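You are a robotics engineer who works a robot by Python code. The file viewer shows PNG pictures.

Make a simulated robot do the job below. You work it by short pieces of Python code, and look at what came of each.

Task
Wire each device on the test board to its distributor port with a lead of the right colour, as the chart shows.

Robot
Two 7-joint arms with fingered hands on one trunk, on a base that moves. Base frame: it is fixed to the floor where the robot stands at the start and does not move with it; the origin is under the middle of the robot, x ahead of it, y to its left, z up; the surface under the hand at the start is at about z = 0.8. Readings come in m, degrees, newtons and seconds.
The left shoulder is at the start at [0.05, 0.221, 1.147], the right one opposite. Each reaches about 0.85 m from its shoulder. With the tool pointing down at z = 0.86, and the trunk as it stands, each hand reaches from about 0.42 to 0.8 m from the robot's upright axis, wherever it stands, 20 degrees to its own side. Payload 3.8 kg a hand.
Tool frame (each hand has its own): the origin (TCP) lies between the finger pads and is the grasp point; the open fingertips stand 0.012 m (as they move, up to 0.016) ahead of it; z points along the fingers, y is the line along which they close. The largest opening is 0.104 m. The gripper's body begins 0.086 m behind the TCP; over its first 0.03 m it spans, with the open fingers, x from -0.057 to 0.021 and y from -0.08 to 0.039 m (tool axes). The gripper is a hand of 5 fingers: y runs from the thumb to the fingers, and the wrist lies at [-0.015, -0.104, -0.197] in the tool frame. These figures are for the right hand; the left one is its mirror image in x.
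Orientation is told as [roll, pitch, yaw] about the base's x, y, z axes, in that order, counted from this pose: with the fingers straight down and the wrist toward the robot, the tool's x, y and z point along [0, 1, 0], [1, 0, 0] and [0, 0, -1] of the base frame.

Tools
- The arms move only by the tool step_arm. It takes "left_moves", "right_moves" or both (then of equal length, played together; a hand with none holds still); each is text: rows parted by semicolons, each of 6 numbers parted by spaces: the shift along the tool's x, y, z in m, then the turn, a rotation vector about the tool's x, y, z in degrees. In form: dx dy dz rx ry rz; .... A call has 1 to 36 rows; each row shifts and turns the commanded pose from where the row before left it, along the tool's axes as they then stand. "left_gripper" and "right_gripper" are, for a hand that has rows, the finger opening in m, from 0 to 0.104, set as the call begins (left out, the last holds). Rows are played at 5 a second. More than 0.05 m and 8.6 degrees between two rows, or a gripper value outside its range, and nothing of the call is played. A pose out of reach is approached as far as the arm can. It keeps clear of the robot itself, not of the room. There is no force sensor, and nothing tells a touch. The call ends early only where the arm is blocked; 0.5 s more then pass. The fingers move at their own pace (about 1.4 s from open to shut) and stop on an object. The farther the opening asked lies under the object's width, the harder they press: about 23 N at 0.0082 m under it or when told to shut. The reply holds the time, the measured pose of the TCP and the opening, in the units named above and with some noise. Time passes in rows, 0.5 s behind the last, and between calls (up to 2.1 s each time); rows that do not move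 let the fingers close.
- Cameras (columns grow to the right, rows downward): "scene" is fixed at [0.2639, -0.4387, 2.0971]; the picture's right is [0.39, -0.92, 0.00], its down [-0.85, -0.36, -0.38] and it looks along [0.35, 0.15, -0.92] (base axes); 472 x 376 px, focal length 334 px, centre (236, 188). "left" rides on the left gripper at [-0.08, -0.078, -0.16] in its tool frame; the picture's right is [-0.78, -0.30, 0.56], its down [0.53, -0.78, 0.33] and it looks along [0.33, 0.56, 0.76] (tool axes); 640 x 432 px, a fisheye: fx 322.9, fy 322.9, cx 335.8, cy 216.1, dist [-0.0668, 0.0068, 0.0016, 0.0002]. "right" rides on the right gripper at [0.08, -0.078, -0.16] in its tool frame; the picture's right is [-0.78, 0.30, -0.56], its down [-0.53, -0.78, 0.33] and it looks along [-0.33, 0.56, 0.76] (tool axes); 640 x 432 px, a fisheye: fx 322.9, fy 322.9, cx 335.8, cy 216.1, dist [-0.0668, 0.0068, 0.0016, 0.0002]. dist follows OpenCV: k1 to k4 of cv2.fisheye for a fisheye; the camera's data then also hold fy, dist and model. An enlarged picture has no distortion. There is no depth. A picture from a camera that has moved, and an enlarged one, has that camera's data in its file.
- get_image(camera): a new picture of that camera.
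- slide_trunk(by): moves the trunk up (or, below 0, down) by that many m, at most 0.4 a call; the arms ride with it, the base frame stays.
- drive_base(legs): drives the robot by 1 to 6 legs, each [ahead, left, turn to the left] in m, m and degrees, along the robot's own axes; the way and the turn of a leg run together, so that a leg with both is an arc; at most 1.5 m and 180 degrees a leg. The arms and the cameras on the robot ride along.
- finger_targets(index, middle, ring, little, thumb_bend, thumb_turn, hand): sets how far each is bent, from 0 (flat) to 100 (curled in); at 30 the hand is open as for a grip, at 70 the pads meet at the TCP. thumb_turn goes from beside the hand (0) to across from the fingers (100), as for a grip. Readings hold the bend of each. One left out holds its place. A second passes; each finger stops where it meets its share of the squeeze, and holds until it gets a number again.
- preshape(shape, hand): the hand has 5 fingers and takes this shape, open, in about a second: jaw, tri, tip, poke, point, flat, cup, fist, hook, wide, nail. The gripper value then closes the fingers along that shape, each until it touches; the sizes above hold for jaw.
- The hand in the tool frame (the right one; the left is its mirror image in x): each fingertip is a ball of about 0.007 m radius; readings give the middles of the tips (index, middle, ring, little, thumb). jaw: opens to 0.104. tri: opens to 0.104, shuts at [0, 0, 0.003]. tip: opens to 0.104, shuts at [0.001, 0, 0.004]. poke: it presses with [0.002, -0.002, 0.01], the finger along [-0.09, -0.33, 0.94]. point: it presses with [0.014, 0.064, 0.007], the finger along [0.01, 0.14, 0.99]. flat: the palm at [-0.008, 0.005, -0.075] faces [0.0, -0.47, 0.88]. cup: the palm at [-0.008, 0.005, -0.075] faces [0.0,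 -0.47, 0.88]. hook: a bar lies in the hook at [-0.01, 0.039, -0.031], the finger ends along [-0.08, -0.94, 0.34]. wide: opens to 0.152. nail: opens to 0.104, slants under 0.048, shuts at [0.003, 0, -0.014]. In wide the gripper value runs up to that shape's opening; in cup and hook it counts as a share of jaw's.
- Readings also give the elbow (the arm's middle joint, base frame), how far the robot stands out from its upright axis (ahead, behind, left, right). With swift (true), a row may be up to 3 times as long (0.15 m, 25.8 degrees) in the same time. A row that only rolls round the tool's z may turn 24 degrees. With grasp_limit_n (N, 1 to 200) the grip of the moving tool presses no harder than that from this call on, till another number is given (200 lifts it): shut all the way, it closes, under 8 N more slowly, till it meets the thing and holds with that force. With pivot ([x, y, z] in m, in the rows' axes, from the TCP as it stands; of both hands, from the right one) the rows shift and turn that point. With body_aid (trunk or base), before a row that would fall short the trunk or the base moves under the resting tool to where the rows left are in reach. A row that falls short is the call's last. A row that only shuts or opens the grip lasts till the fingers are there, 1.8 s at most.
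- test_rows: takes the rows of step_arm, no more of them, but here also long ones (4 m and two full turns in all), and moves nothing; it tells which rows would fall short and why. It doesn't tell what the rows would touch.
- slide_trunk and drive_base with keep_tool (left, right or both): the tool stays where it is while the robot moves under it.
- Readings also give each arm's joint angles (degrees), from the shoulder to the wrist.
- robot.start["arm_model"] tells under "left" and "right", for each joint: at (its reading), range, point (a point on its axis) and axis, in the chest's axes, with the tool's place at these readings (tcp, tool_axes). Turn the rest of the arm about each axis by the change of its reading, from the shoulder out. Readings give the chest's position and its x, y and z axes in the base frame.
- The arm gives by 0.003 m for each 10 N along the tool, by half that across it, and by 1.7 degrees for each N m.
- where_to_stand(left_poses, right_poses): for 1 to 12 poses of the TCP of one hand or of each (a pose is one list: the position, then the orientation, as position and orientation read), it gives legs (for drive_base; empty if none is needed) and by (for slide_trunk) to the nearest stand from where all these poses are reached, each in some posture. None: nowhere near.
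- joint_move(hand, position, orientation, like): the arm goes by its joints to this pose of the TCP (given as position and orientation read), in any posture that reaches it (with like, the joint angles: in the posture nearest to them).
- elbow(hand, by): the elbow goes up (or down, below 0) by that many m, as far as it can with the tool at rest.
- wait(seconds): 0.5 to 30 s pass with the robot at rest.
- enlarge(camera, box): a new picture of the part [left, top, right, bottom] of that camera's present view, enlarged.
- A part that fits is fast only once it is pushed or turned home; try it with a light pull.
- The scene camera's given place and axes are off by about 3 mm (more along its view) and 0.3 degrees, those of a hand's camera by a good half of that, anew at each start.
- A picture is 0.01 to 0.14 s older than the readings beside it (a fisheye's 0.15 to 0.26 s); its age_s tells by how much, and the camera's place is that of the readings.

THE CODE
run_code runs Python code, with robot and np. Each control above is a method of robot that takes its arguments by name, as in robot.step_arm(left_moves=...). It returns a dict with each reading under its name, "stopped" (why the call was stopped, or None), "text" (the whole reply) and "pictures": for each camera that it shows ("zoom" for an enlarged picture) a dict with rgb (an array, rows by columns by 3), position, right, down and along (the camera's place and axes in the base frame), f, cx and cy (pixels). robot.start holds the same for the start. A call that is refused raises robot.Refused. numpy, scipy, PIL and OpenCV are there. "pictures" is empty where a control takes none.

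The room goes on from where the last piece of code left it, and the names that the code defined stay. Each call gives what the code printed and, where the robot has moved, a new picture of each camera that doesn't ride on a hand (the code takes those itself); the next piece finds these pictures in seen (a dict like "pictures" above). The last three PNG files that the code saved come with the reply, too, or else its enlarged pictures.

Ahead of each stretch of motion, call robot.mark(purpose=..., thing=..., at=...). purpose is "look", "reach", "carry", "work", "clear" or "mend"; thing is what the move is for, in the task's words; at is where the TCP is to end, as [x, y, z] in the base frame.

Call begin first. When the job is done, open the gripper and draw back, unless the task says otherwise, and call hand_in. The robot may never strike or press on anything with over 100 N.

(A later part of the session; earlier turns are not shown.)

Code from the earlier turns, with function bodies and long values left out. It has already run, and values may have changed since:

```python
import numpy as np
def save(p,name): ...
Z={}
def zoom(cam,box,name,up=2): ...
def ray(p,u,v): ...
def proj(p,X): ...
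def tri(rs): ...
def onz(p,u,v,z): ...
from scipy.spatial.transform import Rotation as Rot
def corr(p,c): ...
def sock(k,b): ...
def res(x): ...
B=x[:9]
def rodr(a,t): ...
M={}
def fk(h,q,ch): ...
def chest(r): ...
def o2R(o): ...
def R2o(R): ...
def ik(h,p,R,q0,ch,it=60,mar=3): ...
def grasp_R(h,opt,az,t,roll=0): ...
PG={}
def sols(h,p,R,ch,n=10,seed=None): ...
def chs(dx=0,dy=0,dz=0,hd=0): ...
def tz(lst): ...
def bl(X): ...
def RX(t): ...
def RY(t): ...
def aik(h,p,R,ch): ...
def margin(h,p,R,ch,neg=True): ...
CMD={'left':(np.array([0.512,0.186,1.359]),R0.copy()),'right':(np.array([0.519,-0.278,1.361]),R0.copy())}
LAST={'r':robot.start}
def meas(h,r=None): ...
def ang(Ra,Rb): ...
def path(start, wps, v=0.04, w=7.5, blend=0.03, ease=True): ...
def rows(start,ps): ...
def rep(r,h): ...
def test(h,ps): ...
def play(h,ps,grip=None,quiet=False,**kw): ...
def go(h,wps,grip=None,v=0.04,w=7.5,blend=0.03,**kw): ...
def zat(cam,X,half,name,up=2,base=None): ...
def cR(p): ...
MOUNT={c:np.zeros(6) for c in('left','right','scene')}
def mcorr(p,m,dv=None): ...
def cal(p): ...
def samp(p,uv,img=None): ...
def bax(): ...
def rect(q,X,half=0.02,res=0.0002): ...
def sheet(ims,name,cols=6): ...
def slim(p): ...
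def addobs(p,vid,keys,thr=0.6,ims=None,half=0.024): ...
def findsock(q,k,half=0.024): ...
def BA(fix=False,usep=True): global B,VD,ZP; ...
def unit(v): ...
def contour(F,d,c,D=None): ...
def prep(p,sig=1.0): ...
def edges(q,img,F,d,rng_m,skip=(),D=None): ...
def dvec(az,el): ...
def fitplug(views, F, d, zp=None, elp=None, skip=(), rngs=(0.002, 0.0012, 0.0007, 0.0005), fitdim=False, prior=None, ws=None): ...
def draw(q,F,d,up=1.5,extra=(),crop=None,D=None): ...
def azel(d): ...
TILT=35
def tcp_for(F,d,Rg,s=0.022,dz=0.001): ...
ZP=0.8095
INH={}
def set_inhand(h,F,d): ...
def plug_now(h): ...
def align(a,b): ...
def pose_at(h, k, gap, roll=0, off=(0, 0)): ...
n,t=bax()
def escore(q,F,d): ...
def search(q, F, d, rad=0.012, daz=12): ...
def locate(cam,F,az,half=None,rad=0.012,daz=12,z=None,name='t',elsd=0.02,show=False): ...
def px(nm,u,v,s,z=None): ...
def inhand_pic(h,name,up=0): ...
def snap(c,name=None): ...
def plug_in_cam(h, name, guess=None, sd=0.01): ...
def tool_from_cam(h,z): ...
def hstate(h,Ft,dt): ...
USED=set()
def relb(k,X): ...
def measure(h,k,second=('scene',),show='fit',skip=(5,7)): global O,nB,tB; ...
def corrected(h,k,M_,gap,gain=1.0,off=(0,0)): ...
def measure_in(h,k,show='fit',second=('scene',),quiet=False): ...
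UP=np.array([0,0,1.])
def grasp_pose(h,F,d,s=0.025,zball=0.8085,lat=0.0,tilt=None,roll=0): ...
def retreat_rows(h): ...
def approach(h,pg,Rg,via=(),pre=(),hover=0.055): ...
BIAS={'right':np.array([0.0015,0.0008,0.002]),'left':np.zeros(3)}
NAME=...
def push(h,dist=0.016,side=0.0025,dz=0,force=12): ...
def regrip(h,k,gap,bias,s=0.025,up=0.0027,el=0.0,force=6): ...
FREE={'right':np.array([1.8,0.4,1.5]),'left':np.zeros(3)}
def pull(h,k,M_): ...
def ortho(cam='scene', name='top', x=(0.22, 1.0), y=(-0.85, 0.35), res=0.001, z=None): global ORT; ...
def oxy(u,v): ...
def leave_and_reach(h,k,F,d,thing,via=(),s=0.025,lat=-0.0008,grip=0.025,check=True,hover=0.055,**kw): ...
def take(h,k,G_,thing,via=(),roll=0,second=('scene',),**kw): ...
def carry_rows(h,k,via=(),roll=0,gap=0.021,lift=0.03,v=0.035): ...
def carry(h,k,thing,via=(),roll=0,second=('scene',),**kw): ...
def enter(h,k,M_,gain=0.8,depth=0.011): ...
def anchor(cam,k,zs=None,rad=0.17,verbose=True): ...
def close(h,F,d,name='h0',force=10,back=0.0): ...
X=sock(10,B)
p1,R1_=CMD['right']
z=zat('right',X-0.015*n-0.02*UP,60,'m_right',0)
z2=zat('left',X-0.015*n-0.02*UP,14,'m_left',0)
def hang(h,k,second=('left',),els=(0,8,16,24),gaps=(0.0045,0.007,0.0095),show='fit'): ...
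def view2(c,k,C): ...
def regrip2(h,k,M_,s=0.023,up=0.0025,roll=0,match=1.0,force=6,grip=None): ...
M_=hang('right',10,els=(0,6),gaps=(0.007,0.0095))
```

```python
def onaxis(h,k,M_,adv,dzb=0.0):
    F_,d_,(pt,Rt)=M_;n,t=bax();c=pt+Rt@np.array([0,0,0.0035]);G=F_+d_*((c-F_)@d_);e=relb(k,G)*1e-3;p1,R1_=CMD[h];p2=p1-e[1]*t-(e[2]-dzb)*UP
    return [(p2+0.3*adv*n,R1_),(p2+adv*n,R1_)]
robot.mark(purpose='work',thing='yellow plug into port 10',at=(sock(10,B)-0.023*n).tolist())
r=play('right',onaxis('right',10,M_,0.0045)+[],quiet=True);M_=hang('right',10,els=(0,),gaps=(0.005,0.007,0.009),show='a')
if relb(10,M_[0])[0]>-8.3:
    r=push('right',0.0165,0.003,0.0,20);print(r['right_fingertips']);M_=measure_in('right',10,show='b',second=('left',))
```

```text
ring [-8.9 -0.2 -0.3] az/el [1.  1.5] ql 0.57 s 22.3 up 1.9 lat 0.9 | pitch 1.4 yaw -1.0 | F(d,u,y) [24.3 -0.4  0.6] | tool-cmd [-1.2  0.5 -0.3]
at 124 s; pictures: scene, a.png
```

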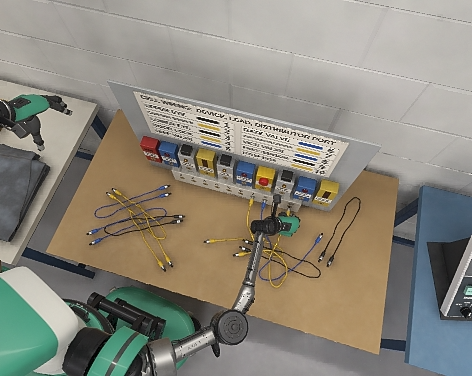

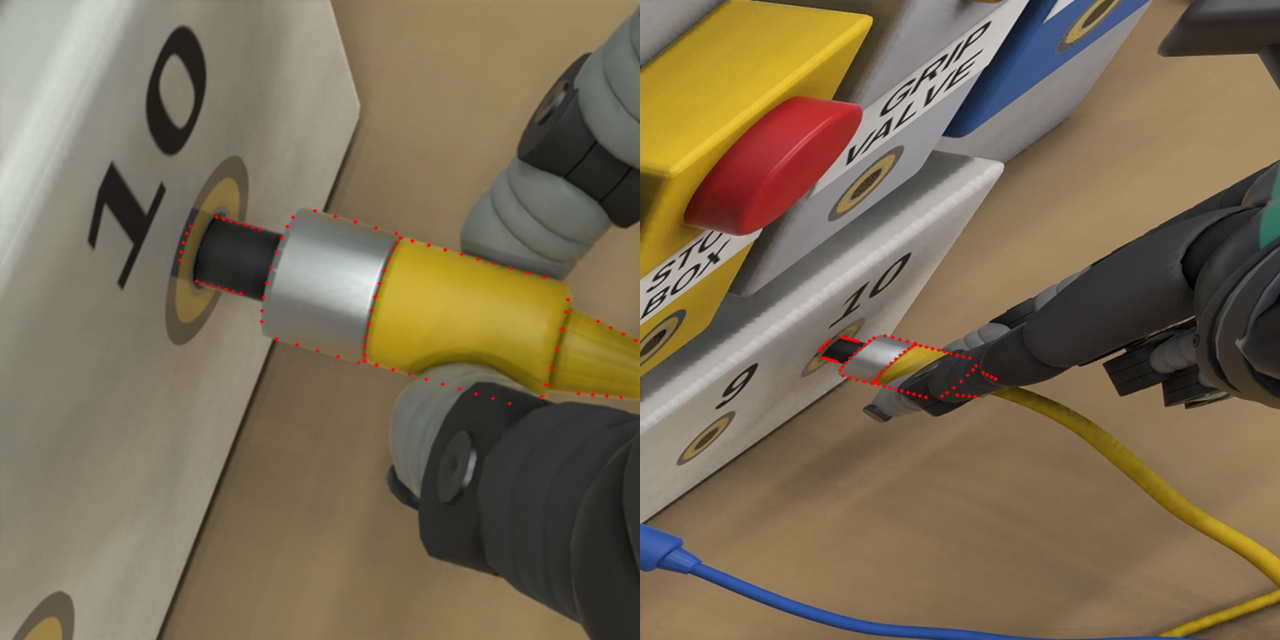

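```python
def push(h,dist=0.016,side=0.003,dz=0,force=20):
    n,t=bax();p1,R1_=CMD[h];sg=1 if h=='right' else -1;m=int(np.ceil(dist/0.0045));ps=[(p1+dist*(i+1)/m*n+(sg*side*t+dz*UP)*min(1,(i+1)/2.5),R1_) for i in range(m)]
    return play(h,ps+[ps[-1]]*2,grip=0.0,grasp_limit_n=force)
r=push('right',0.0165,0.003,0.0,20);print(r['right_fingertips']);M_=hang('right',10,els=(0,),gaps=(0,0.002,0.004,0.006),show='b')
```

```text
right t 124.9 pos [ 0.719  -0.4606  0.853 ] err mm [-9.5 -5.   0.3] rot [ 0.   0.6 -0.3] open 0.0097 q [71.2, 43.2, -62.2, 53.6, 33.8, -59.4, 115.2] 
[[0.0003, 0.0132, 0.0035], [-0.0081, -0.0036, -0.0583], [-0.0253, -0.004, -0.065], [-0.0372, -0.0067, -0.0702], [-0.0036, -0.0089, 0.0011]]
ring [-3.7 -0.7 -0.6] az/el [ 2.8 -0.4] ql 0.43 s 17.2 up 1.7 lat 1.9 | pitch -0.3 yaw -3.0 | F(d,u,y) [19.3 -1.3  1. ] | tool-cmd [-7.5 -2.5  0.5]
at 125 s; pictures: scene, b.png
```

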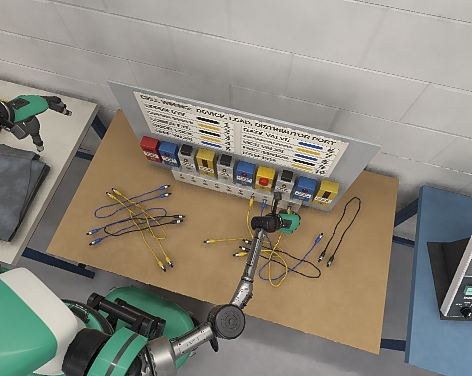

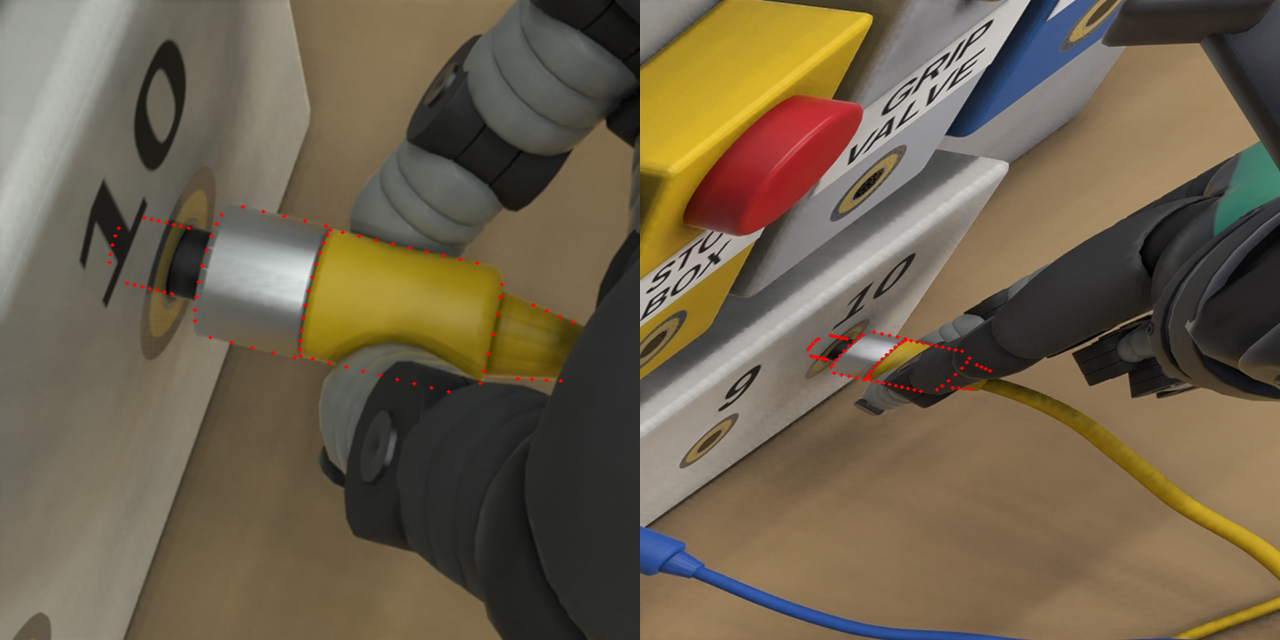

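```python
p1,R1_=CMD['right'];e=0.001*n+0.003*t
r=play('right',[(p1+e,R1_)]*3);print(r['right_fingertips'])
M_=hang('right',10,els=(0,),gaps=(0,0.002,0.004),show='b')
```

```text
right t 125.6 pos [ 0.7226 -0.4586  0.8526] err mm [-6.6 -6.1 -0.1] rot [-0.   0.4 -0.4] open 0.0093 q [71.4, 42.8, -62.2, 53.3, 33.5, -59.5, 115.5] 
[[0.0015, 0.0141, 0.0039], [-0.0081, -0.0036, -0.0583], [-0.0253, -0.004, -0.065], [-0.0369, -0.0064, -0.0705], [-0.0036, -0.0089, 0.0011]]
ring [-0.1 -0.1 -0.4] az/el [0.3 0.7] ql 0.42 s 16.7 up 1.9 lat 2.6 | pitch 1.0 yaw -0.8 | F(d,u,y) [18.7 -0.7  2.4] | tool-cmd [-4.3 -3.4  0.2]
at 126 s; pictures: scene, b.png
```

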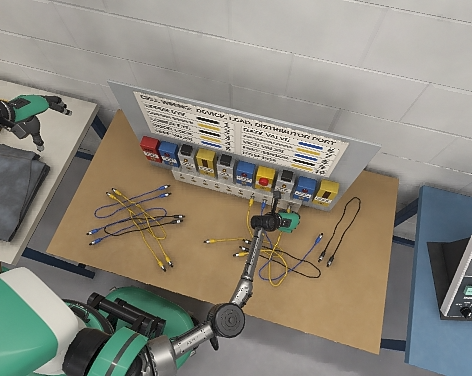

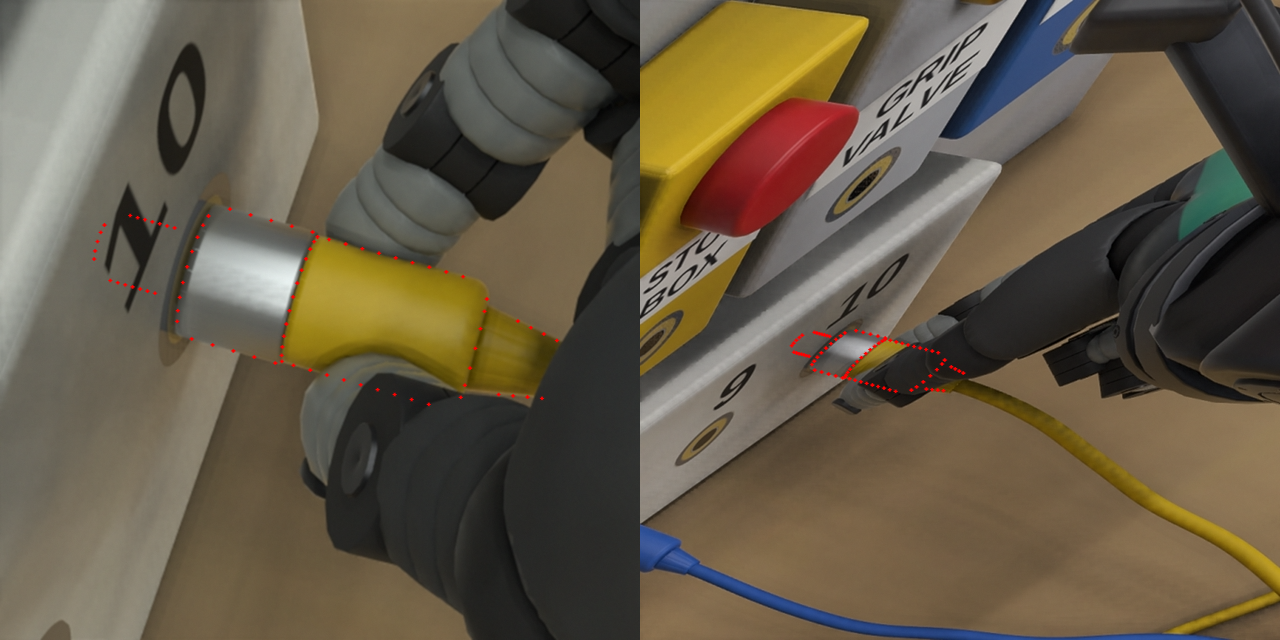

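```python
def pull(h,k,M_,second=('left',)):
    n,t=bax();p1,R1_=CMD[h];df=(relb(k,M_[2][0])-relb(k,p1)-FREE[h])*1e-3;pr=p1+df[0]*n+df[1]*t+0.7*df[2]*UP
    robot.mark(purpose='work',thing='light pull on the plug in '+('port %d'%k if k in range(1,11) else NAME[k]),at=(pr-0.0045*n).tolist())
    play(h,[(pr,R1_),(pr-0.0045*n,R1_),(pr-0.0045*n,R1_)],grasp_limit_n=6)
    M2=hang(h,k,second,els=(0,),gaps=(0,0.002,0.004),show='a');ok=relb(k,M2[0])[0]>-0.9;print('HOLDS' if ok else 'CAME OUT')
    if ok:USED.add(k)
    return M2
FREE['right']=np.array([2.0,0.7,1.0])
M_=pull('right',10,M_);ortho(x=(0.28,0.8),y=(-0.75,0.3),res=0.0008)
```

```text
right t 126.8 pos [ 0.7208 -0.4582  0.8524] err mm [ 1.8 -0.3  0.2] rot [0.2 0.1 0.4] open 0.0102 q [70.3, 44.5, -61.8, 55.8, 33.7, -59.0, 115.8] 
ring [-0.   0.2 -0. ] az/el [-0.8  0.4] ql 0.40 s 19.0 up 2.2 lat 2.1 | pitch 0.4 yaw 1.1 | F(d,u,y) [21.  -0.5  2.5] | tool-cmd [4.3 0.8 0.8]
HOLDS
at 127 s; pictures: scene, a.png, top.png
```

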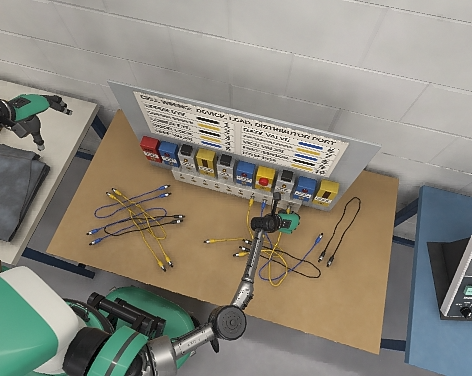

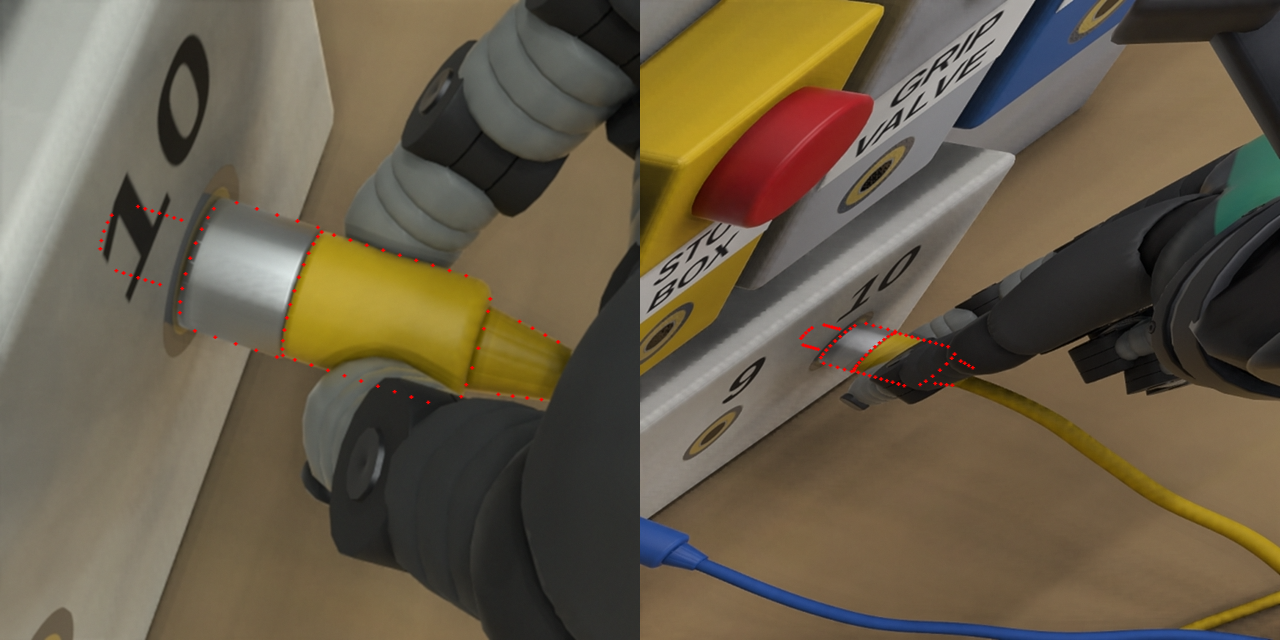

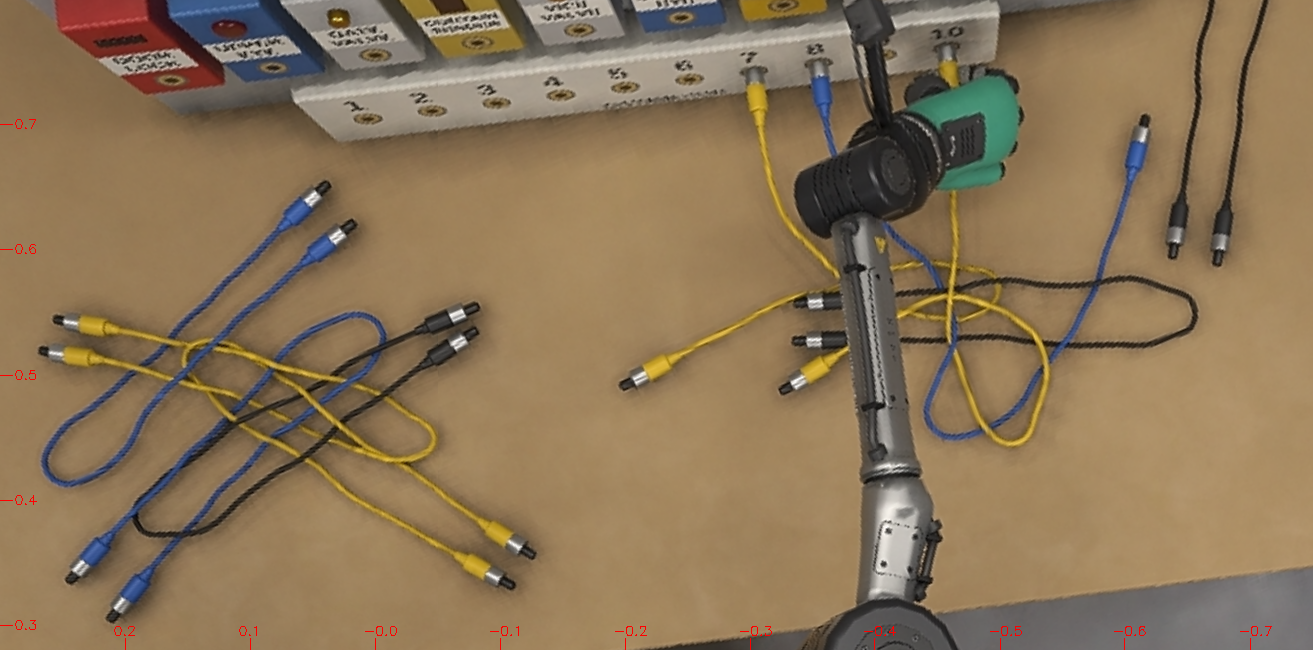

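```python
AZB=np.degrees(B[2]);n,t=bax()
def mg(h,p,az,ch,roll=0,tilt=35,neg=False):return margin(h,np.array(p),grasp_R(h,'B',az,tilt,(1 if h=='right' else -1)*roll),ch,neg)[0]
LP={k:PG[k] for k in['b1a','b1b','k1a','k1b','y2a','y2b','y3a','y3b','b2a','b2b']}
RP={'k3a':PG['k3a'],'k3b':PG['k3b'],'y4a':(np.array([0.505,-0.36,0]),125),'y1a':PG['y1a'],'k2b':PG['k2b']}
for st in[(0.06,-0.35,0.05,7),(0.06,-0.45,0.05,7),(0.08,-0.45,0.1,7),(0.08,-0.45,0.05,0),(0.08,-0.45,0.05,-10),(0.08,-0.55,0.05,7),(0.08,-0.4,0.05,15),(0.08,-0.4,0.05,-10)]:
    ch=chs(*st);print(st)
    print('   L',' '.join('%s:%d'%(k,mg('left',np.r_[v[0][:2],0.813],v[1],ch)) for k,v in LP.items()),'|',' '.join('%s:%d'%(k,mg('left',sock(k,B)-0.022*n,AZB,ch,8,neg=True)) for k in[1,2,3,4,5,6,'DOOR','UPPER','GATE','SENDER']))
    print('   R',' '.join('%s:%d'%(k,mg('right',np.r_[v[0][:2],0.813],v[1],ch)) for k,v in RP.items()),'|',' '.join('%s:%d'%(k,mg('right',sock(k,B)-0.022*n,AZB,ch,8,neg=True)) for k in[9,'STOP','GRIP','PART','RECV']))
```

```text
(0.06, -0.35, 0.05, 7)
   L b1a:56 b1b:49 k1a:35 k1b:27 y2a:33 y2b:29 y3a:15 y3b:21 b2a:20 b2b:22 | 1:29 2:26 3:24 4:21 5:19 6:17 DOOR:29 UPPER:23 GATE:17 SENDER:13
   R k3a:-1 k3b:-1 y4a:38 y1a:52 k2b:25 | 9:22 STOP:11 GRIP:13 PART:17 RECV:23
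(0.06, -0.45, 0.05, 7)
   L b1a:57 b1b:64 k1a:46 k1b:37 y2a:47 y2b:44 y3a:-1 y3b:-1 b2a:-1 b2b:2 | 1:37 2:33 3:30 4:27 5:24 6:22 DOOR:40 UPPER:33 GATE:26 SENDER:20
   R k3a:-1 k3b:-1 y4a:44 y1a:34 k2b:32 | 9:20 STOP:14 GRIP:13 PART:14 RECV:17
(0.08, -0.45, 0.1, 7)
   L b1a:54 b1b:61 k1a:50 k1b:41 y2a:51 y2b:49 y3a:-1 y3b:-1 b2a:-1 b2b:-1 | 1:41 2:37 3:34 4:31 5:28 6:25 DOOR:41 UPPER:33 GATE:26 SENDER:22
   R k3a:-1 k3b:-1 y4a:47 y1a:32 k2b:37 | 9:19 STOP:13 GRIP:12 PART:15 RECV:18
(0.08, -0.45, 0.05, 0)
   L b1a:62 b1b:55 k1a:39 k1b:30 y2a:41 y2b:39 y3a:11 y3b:24 b2a:-1 b2b:22 | 1:35 2:31 3:29 4:25 5:23 6:20 DOOR:38 UPPER:30 GATE:23 SENDER:18
   R k3a:-1 k3b:-1 y4a:46 y1a:25 k2b:34 | 9:15 STOP:5 GRIP:13 PART:15 RECV:18
(0.08, -0.45, 0.05, -10)
   L b1a:57 b1b:51 k1a:35 k1b:27 y2a:38 y2b:36 y3a:31 y3b:38 b2a:15 b2b:25 | 1:33 2:28 3:24 4:20 5:17 6:16 DOOR:39 UPPER:30 GATE:22 SENDER:18
   R k3a:-1 k3b:-1 y4a:43 y1a:11 k2b:42 | 9:-1 STOP:-1 GRIP:4 PART:18 RECV:23
(0.08, -0.55, 0.05, 7)
   L b1a:36 b1b:46 k1a:60 k1b:50 y2a:51 y2b:42 y3a:-1 y3b:-1 b2a:-1 b2b:-1 | 1:46 2:40 3:36 4:33 5:29 6:26 DOOR:52 UPPER:43 GATE:36 SENDER:29
   R k3a:8 k3b:13 y4a:47 y1a:13 k2b:42 | 9:-1 STOP:-1 GRIP:9 PART:11 RECV:12
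(0.08, -0.4, 0.05, 15)
   L b1a:64 b1b:58 k1a:42 k1b:33 y2a:41 y2b:37 y3a:-1 y3b:-1 b2a:-1 b2b:19 | 1:33 2:29 3:26 4:24 5:21 6:18 DOOR:35 UPPER:29 GATE:23 SENDER:18
   R k3a:16 k3b:8 y4a:30 y1a:51 k2b:19 | 9:19 STOP:7 GRIP:10 PART:14 RECV:17
(0.08, -0.4, 0.05, -10)
   L b1a:48 b1b:43 k1a:28 k1b:21 y2a:30 y2b:28 y3a:31 y3b:30 b2a:25 b2b:28 | 1:28 2:23 3:19 4:16 5:15 6:18 DOOR:33 UPPER:25 GATE:19 SENDER:16
   R k3a:-1 k3b:-1 y4a:51 y1a:21 k2b:37 | 9:9 STOP:0 GRIP:15 PART:21 RECV:25
at 127 s; pictures: none, as the robot has not moved
```

```python
ST=(0.09,-0.42,0,13);ch=chs(*ST)
print('   L',' '.join('%s:%d'%(k,mg('left',np.r_[v[0][:2],0.813],v[1],ch)) for k,v in LP.items()),'|',' '.join('%s:%d'%(k,mg('left',sock(k,B)-0.022*n,AZB,ch,8,neg=True)) for k in[1,2,3,4,5,6,'DOOR','UPPER','GATE','SENDER']))
print('   R',' '.join('%s:%d'%(k,mg('right',np.r_[v[0][:2],0.813],v[1],ch)) for k,v in RP.items()),'|',' '.join('%s:%d'%(k,mg('right',sock(k,B)-0.022*n,AZB,ch,8,neg=True)) for k in[9,'STOP','GRIP','PART','RECV']))
for p,az in[((0.62,-0.672,0.813),171),((0.62,-0.672,0.88),171),((0.56,-0.64,0.85),140),((0.56,-0.54,0.85),85),((0.62,-0.44,0.855),40),((0.69,-0.41,0.853),7)]:print(az,margin('right',np.array(p),grasp_R('right','B',az,35),ch,False))
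Rz=rodr([0,0,1],np.radians(ST[3]))
ph=Rz.T@(np.array([0.58,-0.66,0.93])-[ST[0],ST[1],0]);Rh=Rz.T@grasp_R('right','B',150,35);print(ph)
pre,wp=retreat_rows('right');pre=[(p+0.002*n,R) for p,R in pre]
ps=pre+path(pre[-1],[wp,(np.array([0.58,-0.42,0.93]),grasp_R('right','B',60,35)),(ph,Rh)],blend=0.02);print(len(ps),test('right',ps)['text'])
```

```text
L b1a:58 b1b:51 k1a:35 k1b:26 y2a:35 y2b:31 y3a:10 y3b:23 b2a:12 b2b:21 | 1:29 2:25 3:21 4:18 5:16 6:14 DOOR:35 UPPER:28 GATE:22 SENDER:17
   R k3a:29 k3b:26 y4a:24 y1a:47 k2b:14 | 9:8 STOP:3 GRIP:5 PART:8 RECV:12
171 (np.float64(26.387036149696655), array([  91.489 ,   51.532 , -119.8265,   46.6209,  -23.9695,   88.613 ,  102.8427]))
171 (np.float64(24.1777750490553), array([ 101.3276,   57.2385, -119.6753,   55.6788,  -27.4476,   90.8222,  110.317 ]))
140 (np.float64(44.590673016744404), array([  4.7511,  71.8268,  -5.5563,  95.8631, 119.4093, -68.2269, -30.3992]))
85 (np.float64(9.260986777221035), array([-48.4838,  86.8099,  26.7765, 134.739 ,  25.4792, -31.6548, 104.7491]))
40 (np.float64(19.31195313516679), array([ 74.4661,  46.7074, -91.0392, 122.284 ,  18.661 , -95.2627, 152.688 ]))
7 (np.float64(22.208235379191834), array([ 106.8003,   12.2509, -124.7918,   86.4193, -115.0547,   92.2133,    6.3514]))
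[ 0.4235 -0.3441  0.93  ]
22 every row is in reach
right fingertips at the last pose, as now bent (base frame): [[0.43, -0.333, 0.928], [0.451, -0.375, 0.974], [0.464, -0.388, 0.97], [0.471, -0.398, 0.968], [0.416, -0.354, 0.928]]
at 127 s; pictures: scene
```

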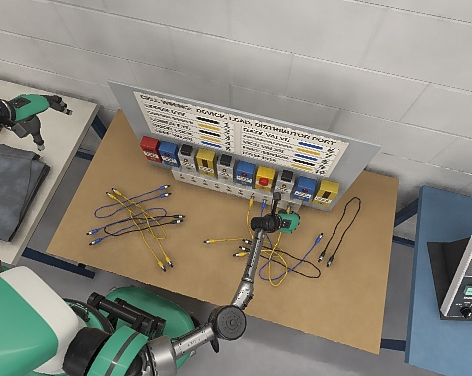

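```python
def bottleneck(h,poses,ch,step=28):
    r=M[h]['rng'].copy();r[3,0]=14;prev=None
    for p,R in poses:
        Q,E=aik(h,p,R,ch);ok=(E[:,2]>0.94)&(Q[:,1]<100) if len(Q) else []
        Q=Q[ok]
        if not len(Q):return -1
        m=np.minimum(Q-r[:,0],r[:,1]-Q).min(1)
        if prev is not None:
            D=np.abs(Q[:,None]-prev[0][None]).max(2);m=np.minimum(m,np.where(D<step,prev[1][None],-1).max(1))
        else: m[Q[:,5]>0]=-1
        prev=(Q,m)
    return m.max()
def W_(h,lst):return [(np.array(p,float),grasp_R(h,'B',a[0],35,a[1] if h=='right' else -a[1])) for p,*a in lst]
w=W_('right',[((0.62,-0.672,0.813),171,0),((0.615,-0.67,0.85),171,0),((0.58,-0.63,0.85),135,0),((0.59,-0.54,0.85),80,0),((0.64,-0.44,0.855),35,5),((0.715,-0.41,0.853),7,12)])
ps_=path(w[0],w[1:],v=0.04,w=8,ease=False)[::-1]+[w[0]];res_=[]
for x_ in(0.04,0.07,0.1):
  for y_ in(-0.35,-0.42,-0.5):
    for dz in(-0.08,0,0.08):
      for hd in(0,10,20,30):
        res_.append((round(bottleneck('right',ps_,chs(x_,y_,dz,hd)),1),x_,y_,dz,hd))
res_.sort(reverse=True);print(res_[:20])
```

```text
[(np.float64(21.5), 0.04, -0.5, 0.08, 30), (np.float64(20.4), 0.07, -0.5, 0.08, 20), (np.float64(18.7), 0.1, -0.5, 0.08, 10), (np.float64(17.6), 0.1, -0.5, 0.08, 20), (np.float64(16.6), 0.07, -0.5, 0.08, 30), (np.float64(15.8), 0.1, -0.42, 0.08, 20), (np.float64(15.6), 0.07, -0.42, 0.08, 30), (np.float64(15.3), 0.04, -0.5, -0.08, 10), (np.float64(14.7), 0.07, -0.5, 0, 10), (np.float64(13.6), 0.04, -0.5, 0, 20), (np.float64(12.2), 0.1, -0.5, 0, 0), (np.float64(12.1), 0.1, -0.5, -0.08, 0), (np.float64(12.0), 0.1, -0.5, 0.08, 30), (np.float64(11.7), 0.1, -0.35, 0, 10), (np.float64(11.1), 0.1, -0.42, -0.08, 0), (np.float64(11.0), 0.1, -0.35, 0.08, 30), (np.float64(11.0), 0.1, -0.42, 0.08, 30), (np.float64(10.4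), 0.07, -0.5, -0.08, 10), (np.float64(10.3), 0.1, -0.5, 0, 10), (np.float64(10.0), 0.07, -0.35, 0, 20)]
at 127 s; pictures: none, as the robot has not moved
```

```python
ST=(0.09,-0.48,0.08,15);Rz=rodr([0,0,1],np.radians(ST[3]))
ph=Rz.T@(np.array([0.585,-0.665,0.96])-[ST[0],ST[1],ST[2]]);Rh=Rz.T@grasp_R('right','B',150,35);print(ph)
ps=pre+path(pre[-1],[wp,(np.array([0.57,-0.42,0.91]),grasp_R('right','B',55,35)),(ph,Rh)],blend=0.02);tx=test('right',ps)['text'];print(len(ps),tx)
if tx.startswith('every'):
    robot.mark(purpose='clear',thing='yellow plug in port 10',at=wp[0].tolist());play('right',ps[:2],grip=0.025,quiet=True)
    robot.mark(purpose='reach',thing='black lead',at=[0.62,-0.672,0.813]);r=play('right',ps[2:])
    r=robot.slide_trunk(by=0.08);LAST['r']=r;print(r['text'])
```

```text
[ 0.4303 -0.3068  0.88  ]
22 every row is in reach
right fingertips at the last pose, as now bent (base frame): [[0.437, -0.296, 0.878], [0.456, -0.339, 0.924], [0.469, -0.353, 0.92], [0.476, -0.362, 0.918], [0.422, -0.316, 0.878]]
right t 132.2 pos [ 0.429  -0.3067  0.88  ] err mm [-1.3  0.1  0. ] rot [0.  0.  0.1] open 0.0276 q [57.3, 78.1, -61.7, 90.1, 132.5, -68.5, -37.6] 
clock: 133.7
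left_position: [0.5134, 0.1847, 1.4376]
left_orientation: [0.0, 0.3, -0.1]
left_opening: 0.1033
left_shape: jaw
left_bend: [30.0, 30.0, 30.0, 30.0, 30.0, 97.0]
left_fingertips: [[-0.0057, 0.0585, 0.0033], [0.0112, 0.0594, 0.0037], [0.0274, 0.0603, 0.001], [0.0426, 0.0573, -0.0192], [0.0006, -0.0586, 0.0021]]
left_joint angles: [119.6, 26.1, -51.8, 65.1, 65.2, -115.0, 30.1]
left_elbow: [0.2634, 0.3303, 1.3672]
right_position: [0.4293, -0.3068, 0.961]
right_orientation: [35.0, 0.0, 45.1]
right_opening: 0.0276
right_shape: tip
right_bend: [59.0, 93.0, 95.0, 96.0, 59.0, 100.0]
right_fingertips: [[-0.0007, 0.0204, 0.0046], [-0.0087, -0.0042, -0.0468], [-0.0252, -0.007, -0.0549], [-0.0356, -0.0072, -0.0616], [0.0006, -0.0203, 0.0029]]
right_joint angles: [31.9, 65.0, -28.8, 84.3, 116.5, -79.2, -31.5]
right_elbow: [0.1147, -0.4801, 1.1252]
trunk travel left (down, up): [-0.305, 0.151]
robot x, y, heading: [-0.0021, -0.0014, -0.2]
stands out: [0.589, 0.316, 0.408, 0.545]
chest position: [-0.0127, -0.0001, 1.2345]
chest axes: [[0.9981, 0.0, -0.0613], [0.0, 1.0, -0.0001], [0.0613, 0.0001, 0.9981]]
at 134 s; pictures: scene
```

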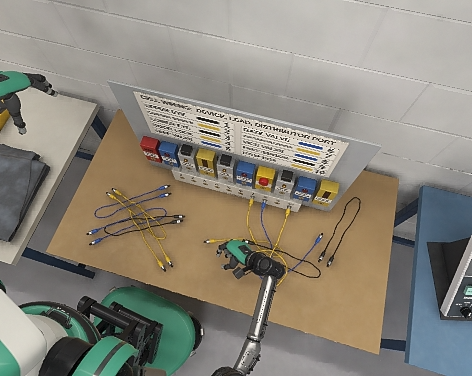

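```python
CH=chest(r)
res_=[]
for x_ in(0.08,0.1,0.12):
  for y_ in(-0.44,-0.48,-0.52):
      for hd in(8,15,22):
        ch=chs(x_,y_,0,hd);res_.append((round(bottleneck('right',ps_,ch),1),x_,y_,hd,int(mg('left',np.r_[PG['b1b'][0][:2],0.813],-52,ch)),int(mg('left',sock(6,B)-0.022*n,AZB,ch,5,neg=True))))
res_.sort(reverse=True)
for a in res_[:12]:print(a)
```

```text
(np.float64(21.7), 0.08, -0.52, 22, 4, 16)
(np.float64(20.2), 0.12, -0.44, 15, 61, 23)
(np.float64(20.2), 0.1, -0.48, 22, 37, 17)
(np.float64(19.6), 0.1, -0.44, 22, 47, 11)
(np.float64(19.4), 0.12, -0.48, 15, 52, 25)
(np.float64(19.2), 0.1, -0.52, 22, 21, 22)
(np.float64(18.3), 0.12, -0.52, 15, 41, 28)
(np.float64(17.8), 0.1, -0.52, 15, 35, 30)
(np.float64(17.7), 0.12, -0.52, 22, 31, 25)
(np.float64(17.2), 0.12, -0.48, 22, 44, 21)
(np.float64(16.6), 0.08, -0.48, 22, 29, 10)
(np.float64(16.4), 0.12, -0.44, 22, 53, 16)
at 134 s; pictures: none, as the robot has not moved
```

```python
def leg_to(x,y,hd):
    x0,y0,h0=LAST['r']['robot x, y, heading'];th=np.radians(hd-h0);dl=rodr([0,0,1],np.radians(-h0))[:2,:2]@[x-x0,y-y0]
    V=np.eye(2) if abs(th)<1e-4 else np.array([[np.sin(th),np.cos(th)-1],[1-np.cos(th),np.sin(th)]])/th
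    return [*np.round(np.linalg.solve(V,dl),4).tolist(),round(hd-h0,2)]
def resync():
    for h in('left','right'):CMD[h]=meas(h)
lg=leg_to(0.115,-0.45,15);print(lg)
r=robot.drive_base(legs=[lg]);LAST['r']=r;print(r['text']);resync()
```

```text
[0.0585, -0.4613, 15.2]
clock: 136.9
left_position: [0.5656, -0.1407, 1.438]
left_orientation: [-0.1, 0.1, 15.0]
left_opening: 0.1033
left_shape: jaw
left_bend: [30.0, 30.0, 30.0, 30.0, 30.0, 97.0]
left_fingertips: [[-0.0057, 0.0585, 0.0033], [0.0112, 0.0594, 0.0037], [0.0274, 0.0603, 0.001], [0.0426, 0.0573, -0.0192], [0.0006, -0.0586, 0.0021]]
left_joint angles: [119.8, 26.0, -51.8, 64.9, 65.2, -115.0, 30.0]
left_elbow: [0.2884, -0.0684, 1.3698]
right_position: [0.6136, -0.638, 0.961]
right_orientation: [34.9, 0.0, 60.2]
right_opening: 0.0276
right_shape: tip
right_bend: [59.0, 93.0, 95.0, 96.0, 59.0, 100.0]
right_fingertips: [[-0.0007, 0.0204, 0.0046], [-0.0087, -0.0042, -0.0468], [-0.0252, -0.007, -0.0549], [-0.0356, -0.0072, -0.0616], [0.0006, -0.0203, 0.0029]]
right_joint angles: [32.0, 65.1, -28.8, 84.4, 116.5, -79.2, -31.6]
right_elbow: [0.3552, -0.8857, 1.1239]
trunk travel left (down, up): [-0.306, 0.15]
robot x, y, heading: [0.1208, -0.4498, 15.0]
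stands out: [0.588, 0.334, 0.409, 0.544]
chest position: [0.1068, -0.4545, 1.2349]
chest axes: [[0.9638, 0.2595, -0.061], [-0.2601, 0.9656, -0.0013], [0.0586, 0.0171, 0.9981]]
at 137 s; pictures: scene
```

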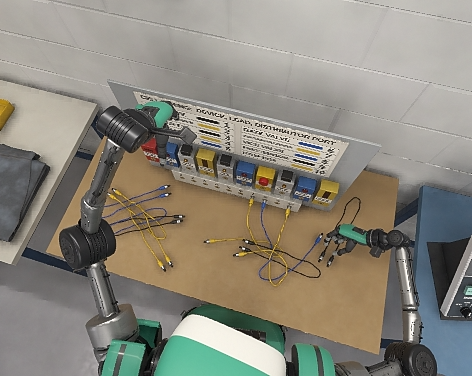

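```python
snap('left','l');snap('right','r')
oa=locate('scene',np.array([0.597,-0.676]),171);ob=locate('right',oa[0],171);sheet([oa[3],ob[3]],'fit',2)
for c,ks in(('left',[2,5,'SENDER','STOP']),('right',[9,'RECV','PART','STOP',4])):
    base=snap(c)[0]
    for k in ks:
        try:
            z=zat(c,sock(k,B),40,'t',0,base);q_=cal(z);Y,sc,im=findsock(q_,k,0.035);print(c,k,round(sc,2),None if Y is None else relb(k,Y))
        except Exception as e:print(c,k,e)
```

```text
scene F [ 0.5981 -0.6743  0.8094] [171.    0.3] ql 0.81
right F [ 0.5969 -0.6715  0.8096] [170.5   0. ] ql 0.67
left 2 0.97 [-0.      1.646   1.5896]
left 5 0.98 [0.     2.1287 1.8487]
left SENDER 0.99 [-0.      2.2338  1.5861]
left STOP 0.92 [-0.      3.3542  1.7257]
right 9 0.98 [ 0.      3.2991 -1.0087]
right RECV 0.98 [ 0.      3.4283 -0.7279]
right PART 0.98 [ 0.      3.6675 -0.7489]
right STOP 0.98 [ 0.      3.5324 -0.8568]
right 4 0.98 [-0.      1.7536 -0.6092]
at 137 s; pictures: l.png, r.png, fit.png
```

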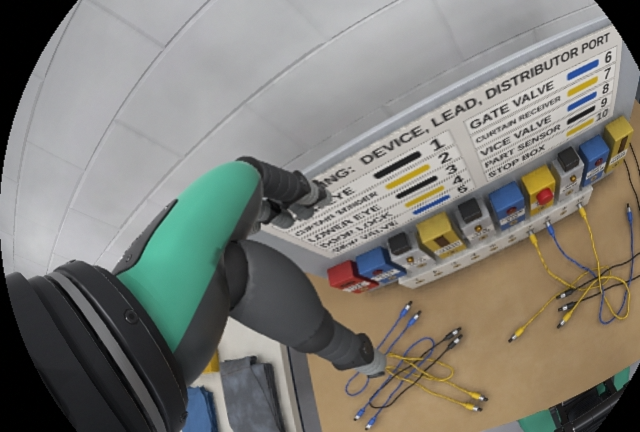

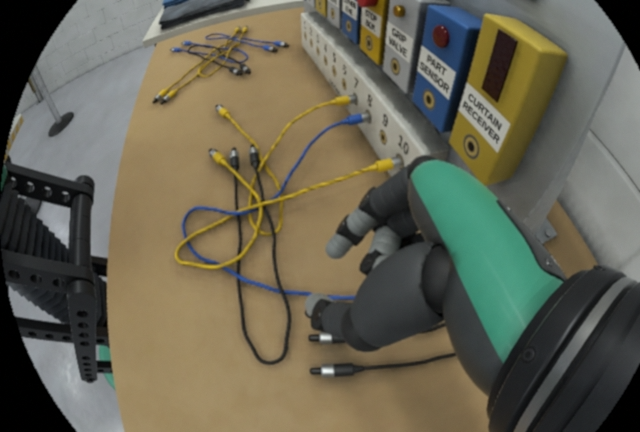

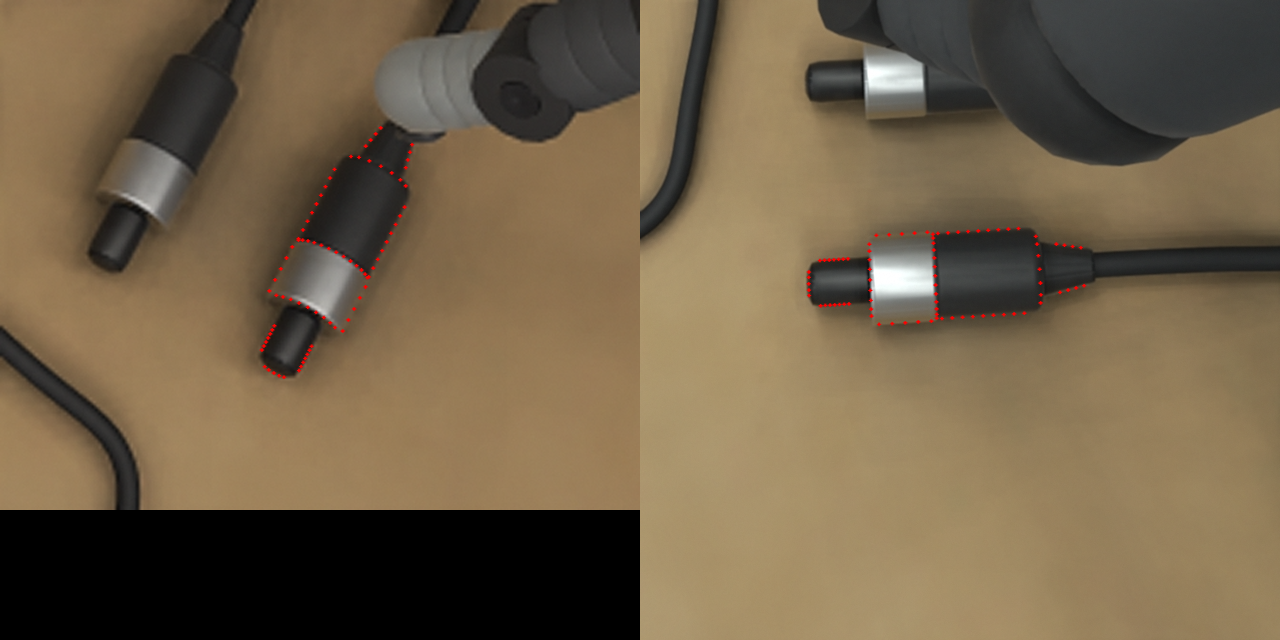

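```python
def play2(pl,pr,gl=None,gr=None,**kw):
    N=max(len(pl),len(pr));pl=list(pl)+[pl[-1]]*(N-len(pl));pr=list(pr)+[pr[-1]]*(N-len(pr));a=dict(left_moves=rows(CMD['left'],pl),right_moves=rows(CMD['right'],pr))
    if gl is not None:a['left_gripper']=gl
    if gr is not None:a['right_gripper']=gr
    r=robot.step_arm(**a,**kw);LAST['r']=r;CMD['left']=pl[-1];CMD['right']=pr[-1]
    if r['stopped']:print(r['text'])
    rep(r,'left');rep(r,'right');return r
def opencheck(h,F,d):
    q=inhand_pic(h,'g0');F1,d1=search(q,F,d,0.007,6);F1,d1,ql=fitplug([q],F1,d1,zp=(F[2],0.001),elp=(np.arcsin(d[2]),0.02))
    p,R=tool_from_cam(h,Z['g0']);print('open:',hstate(h,R.T@(F1-p),R.T@d1),'ql %.2f'%ql);sheet([draw(q,F1,d1,1)],'g');return F1,d1
BIAS['right']=np.array([0.001,-0.002,0.001]);BIAS['left']=np.array([0.001,-0.002,0.0])
F=np.r_[ob[0][:2],ZP];d=dvec(np.radians(170.8),0);pg,Rg=grasp_pose('right',F,d,s=0.024,lat=0.0)
pr=approach('right',pg,Rg);pl=path(CMD['left'],[(np.array([0.555,0.03,0.91]),grasp_R('left','B',-52,35))],v=0.045)
t1=test('right',pr)['text'];t2=test('left',pl)['text'];print(t1,t2,len(pr),len(pl))
if t1.startswith('every') and t2.startswith('every'):
    robot.mark(purpose='reach',thing='black lead (right hand), blue lead (left hand)',at=pg.tolist())
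    r=robot.preshape(shape='tip',hand='left');LAST['r']=r
    r=play2(pl,pr+[pr[-1]],gl=0.025,gr=0.024);G_=opencheck('right',F,d);snap('left','l')
```

```text
every row is in reach
right fingertips at the last pose, as now bent (base frame): [[0.624, -0.656, 0.808], [0.656, -0.685, 0.845], [0.674, -0.691, 0.842], [0.686, -0.694, 0.841], [0.618, -0.696, 0.808]] every row is in reach
left fingertips at the last pose, as now bent (base frame): [[0.604, 0.061, 0.912], [0.597, 0.072, 0.902], [0.588, 0.085, 0.895], [0.571, 0.102, 0.902], [0.509, -0.007, 0.91]] 8 14
left t 141.1 pos [0.5554 0.0319 0.9127] err mm [0.4 1.9 2.7] rot [0.  0.1 0.2] open 0.0233 q [54.8, 77.7, -73.3, 96.0, 69.4, -21.1, 61.9] 
right t 141.1 pos [ 0.6233 -0.6777  0.8125] err mm [ 0.8 -2.   1.1] rot [-0.1  0.2 -0.3] open 0.0244 q [47.7, 40.3, -40.5, 36.2, 100.6, -97.3, -71.6] 
open: s 21.1 up -0.0 lat -3.1 | pitch -0.5 yaw 0.5 | F(d,u,y) [23.1 -3.1 -2.9] ql 0.82
at 141 s; pictures: scene, g.png, l.png
```

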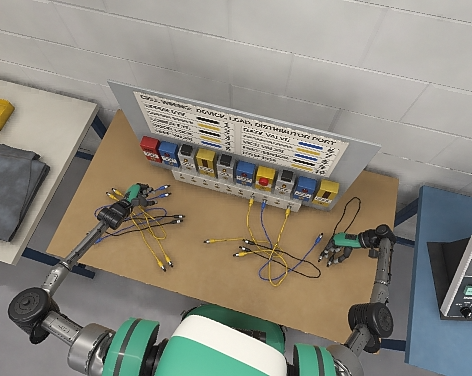

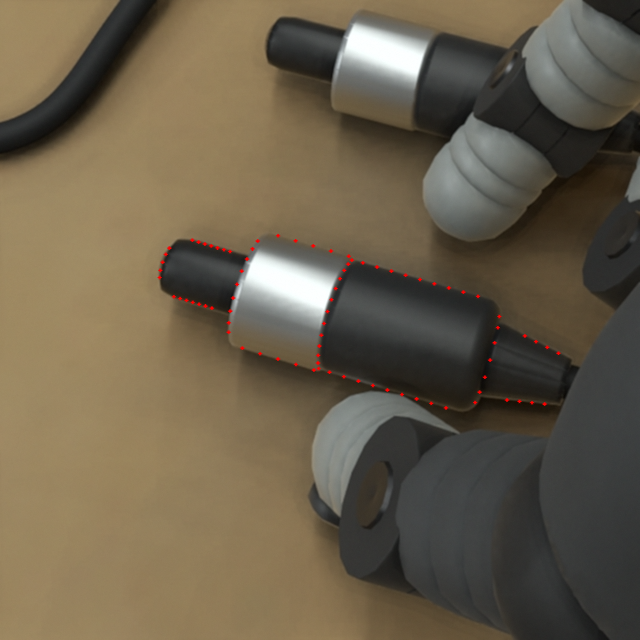

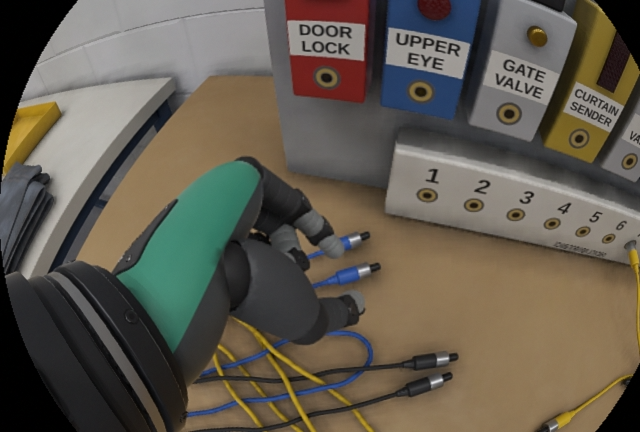

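```python
def close(h,F,d,name='h0',force=6,back=0.0,down=0.0,lat=0.0):
    p0,Ra=CMD[h];p0=p0-down*UP+lat*Ra[:,1]
    r=play(h,[(p0,Ra)]*5,grip=0.0,grasp_limit_n=force,quiet=True);p,R=meas(h);INH[h]=(R.T@(F-p),R.T@d);print(r[h+'_opening'],r[h+'_fingertips'][0],r[h+'_fingertips'][4])
    r=play(h,[(p0+a*(UP-back*d),Ra) for a in(0.002,0.005,0.011,0.019)])
    o=plug_in_cam(h,name);INH[h]=o[:2];print(hstate(h,*o[:2]),'ql %.2f'%o[2],r[h+'_fingertips'][0],r[h+'_fingertips'][4]);sheet([o[3]],'g');return o
o=close('right',*G_,down=0.001,lat=-0.001)
via=W_('right',[((0.585,-0.635,0.848),135,0),((0.59,-0.54,0.852),80,0),((0.635,-0.45,0.856),35,4)])
ps=carry_rows('right',9,via,roll=8,lift=0.012,v=0.03);print(len(ps),test('right',ps)['text'])
```

```text
0.0113 [0.0005, 0.0093, 0.004] [0.0008, -0.0146, 0.0038]
right t 144.1 pos [ 0.623  -0.6765  0.8273] err mm [ 0.6  0.2 -2.1] rot [ 0.1  0.2 -0.1] open 0.0096 q [46.2, 42.8, -39.2, 41.9, 101.6, -97.7, -68.2] 
s 21.3 up 0.2 lat -1.9 | pitch -0.4 yaw -2.7 | F(d,u,y) [23.2 -2.8 -2.9] ql 0.51 [0.0005, 0.0093, 0.004] [-0.0001, -0.0144, 0.0032]
28 every row is in reach
right fingertips at the last pose, as now bent (base frame): [[0.698, -0.422, 0.85], [0.657, -0.418, 0.893], [0.638, -0.417, 0.89], [0.625, -0.416, 0.888], [0.695, -0.397, 0.853]]
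at 144 s; pictures: scene, g.png
```

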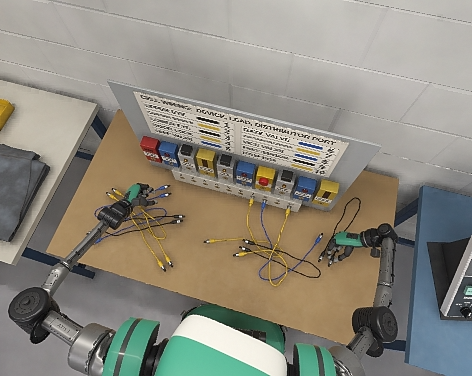

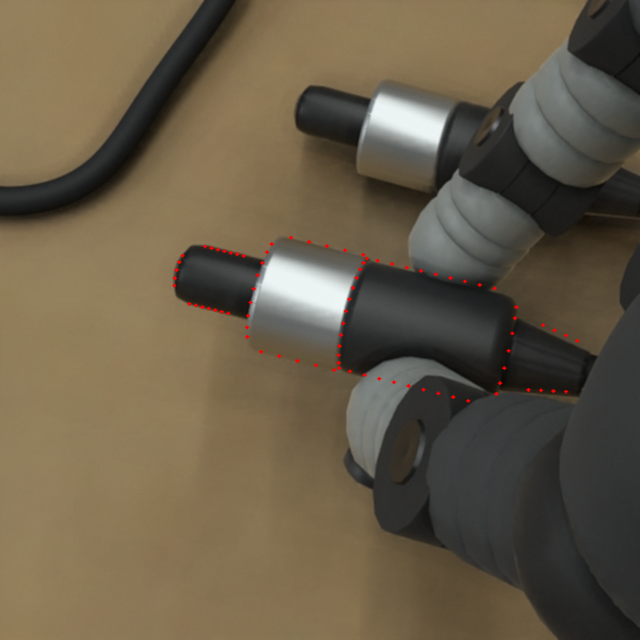

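```python
via=W_('right',[((0.585,-0.635,0.848),135,0),((0.585,-0.54,0.858),80,0),((0.625,-0.44,0.866),32,4)])
ps=carry_rows('right',9,via,roll=8,lift=0.012,v=0.03)
pl=path(CMD['left'],[(np.array([0.56,0.0,0.90]),grasp_R('left','B',-80,35))],w=3);print(test('left',pl)['text'][:30])
robot.mark(purpose='carry',thing='black lead to port 9',at=ps[-1][0].tolist())
r=play2(pl,ps)
if r['right_opening']>0.004:M_=measure('right',9,('left',))
```

```text
every row is in reach
left fin
left t 150.2 pos [0.5603 0.0009 0.8998] err mm [ 0.3  0.9 -0.2] rot [-0.1  0.1 -0.1] open 0.0233 q [50.8, 67.7, -63.4, 79.2, 119.7, -37.8, -9.2] 
right t 150.2 pos [ 0.6931 -0.4116  0.8536] err mm [-0.3  0.7 -0. ] rot [-0.1 -0.  -0. ] open 0.0108 q [32.8, -1.2, -37.6, 76.1, -27.0, -101.5, 143.5] 
right anchor [9, 'GRIP', 'STOP'] [0.6 1.4 1.8] [ 0.13 -0.02  0.08] cost 0.8
mono ring [-19.3   4.4  -0.1] tip [-8.   4.5  0.1] az/el [0.4 1. ] ql 0.52
left anchor [9, 'GRIP', 'STOP', 'PART', 6] [-1.5 -1.9 -0.1] [-0.13 -0.11  0.08] cost 1.4
both ring [-19.1   4.4  -0.6] tip [-7.8  4.3 -0.2] az/el [-0.4  1.9] ql 0.52
s 21.6 up -1.7 lat -1.9 | pitch 1.6 yaw -2.4 | F(d,u,y) [23.5 -4.  -2.8]
at 150 s; pictures: scene, fit.png
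```

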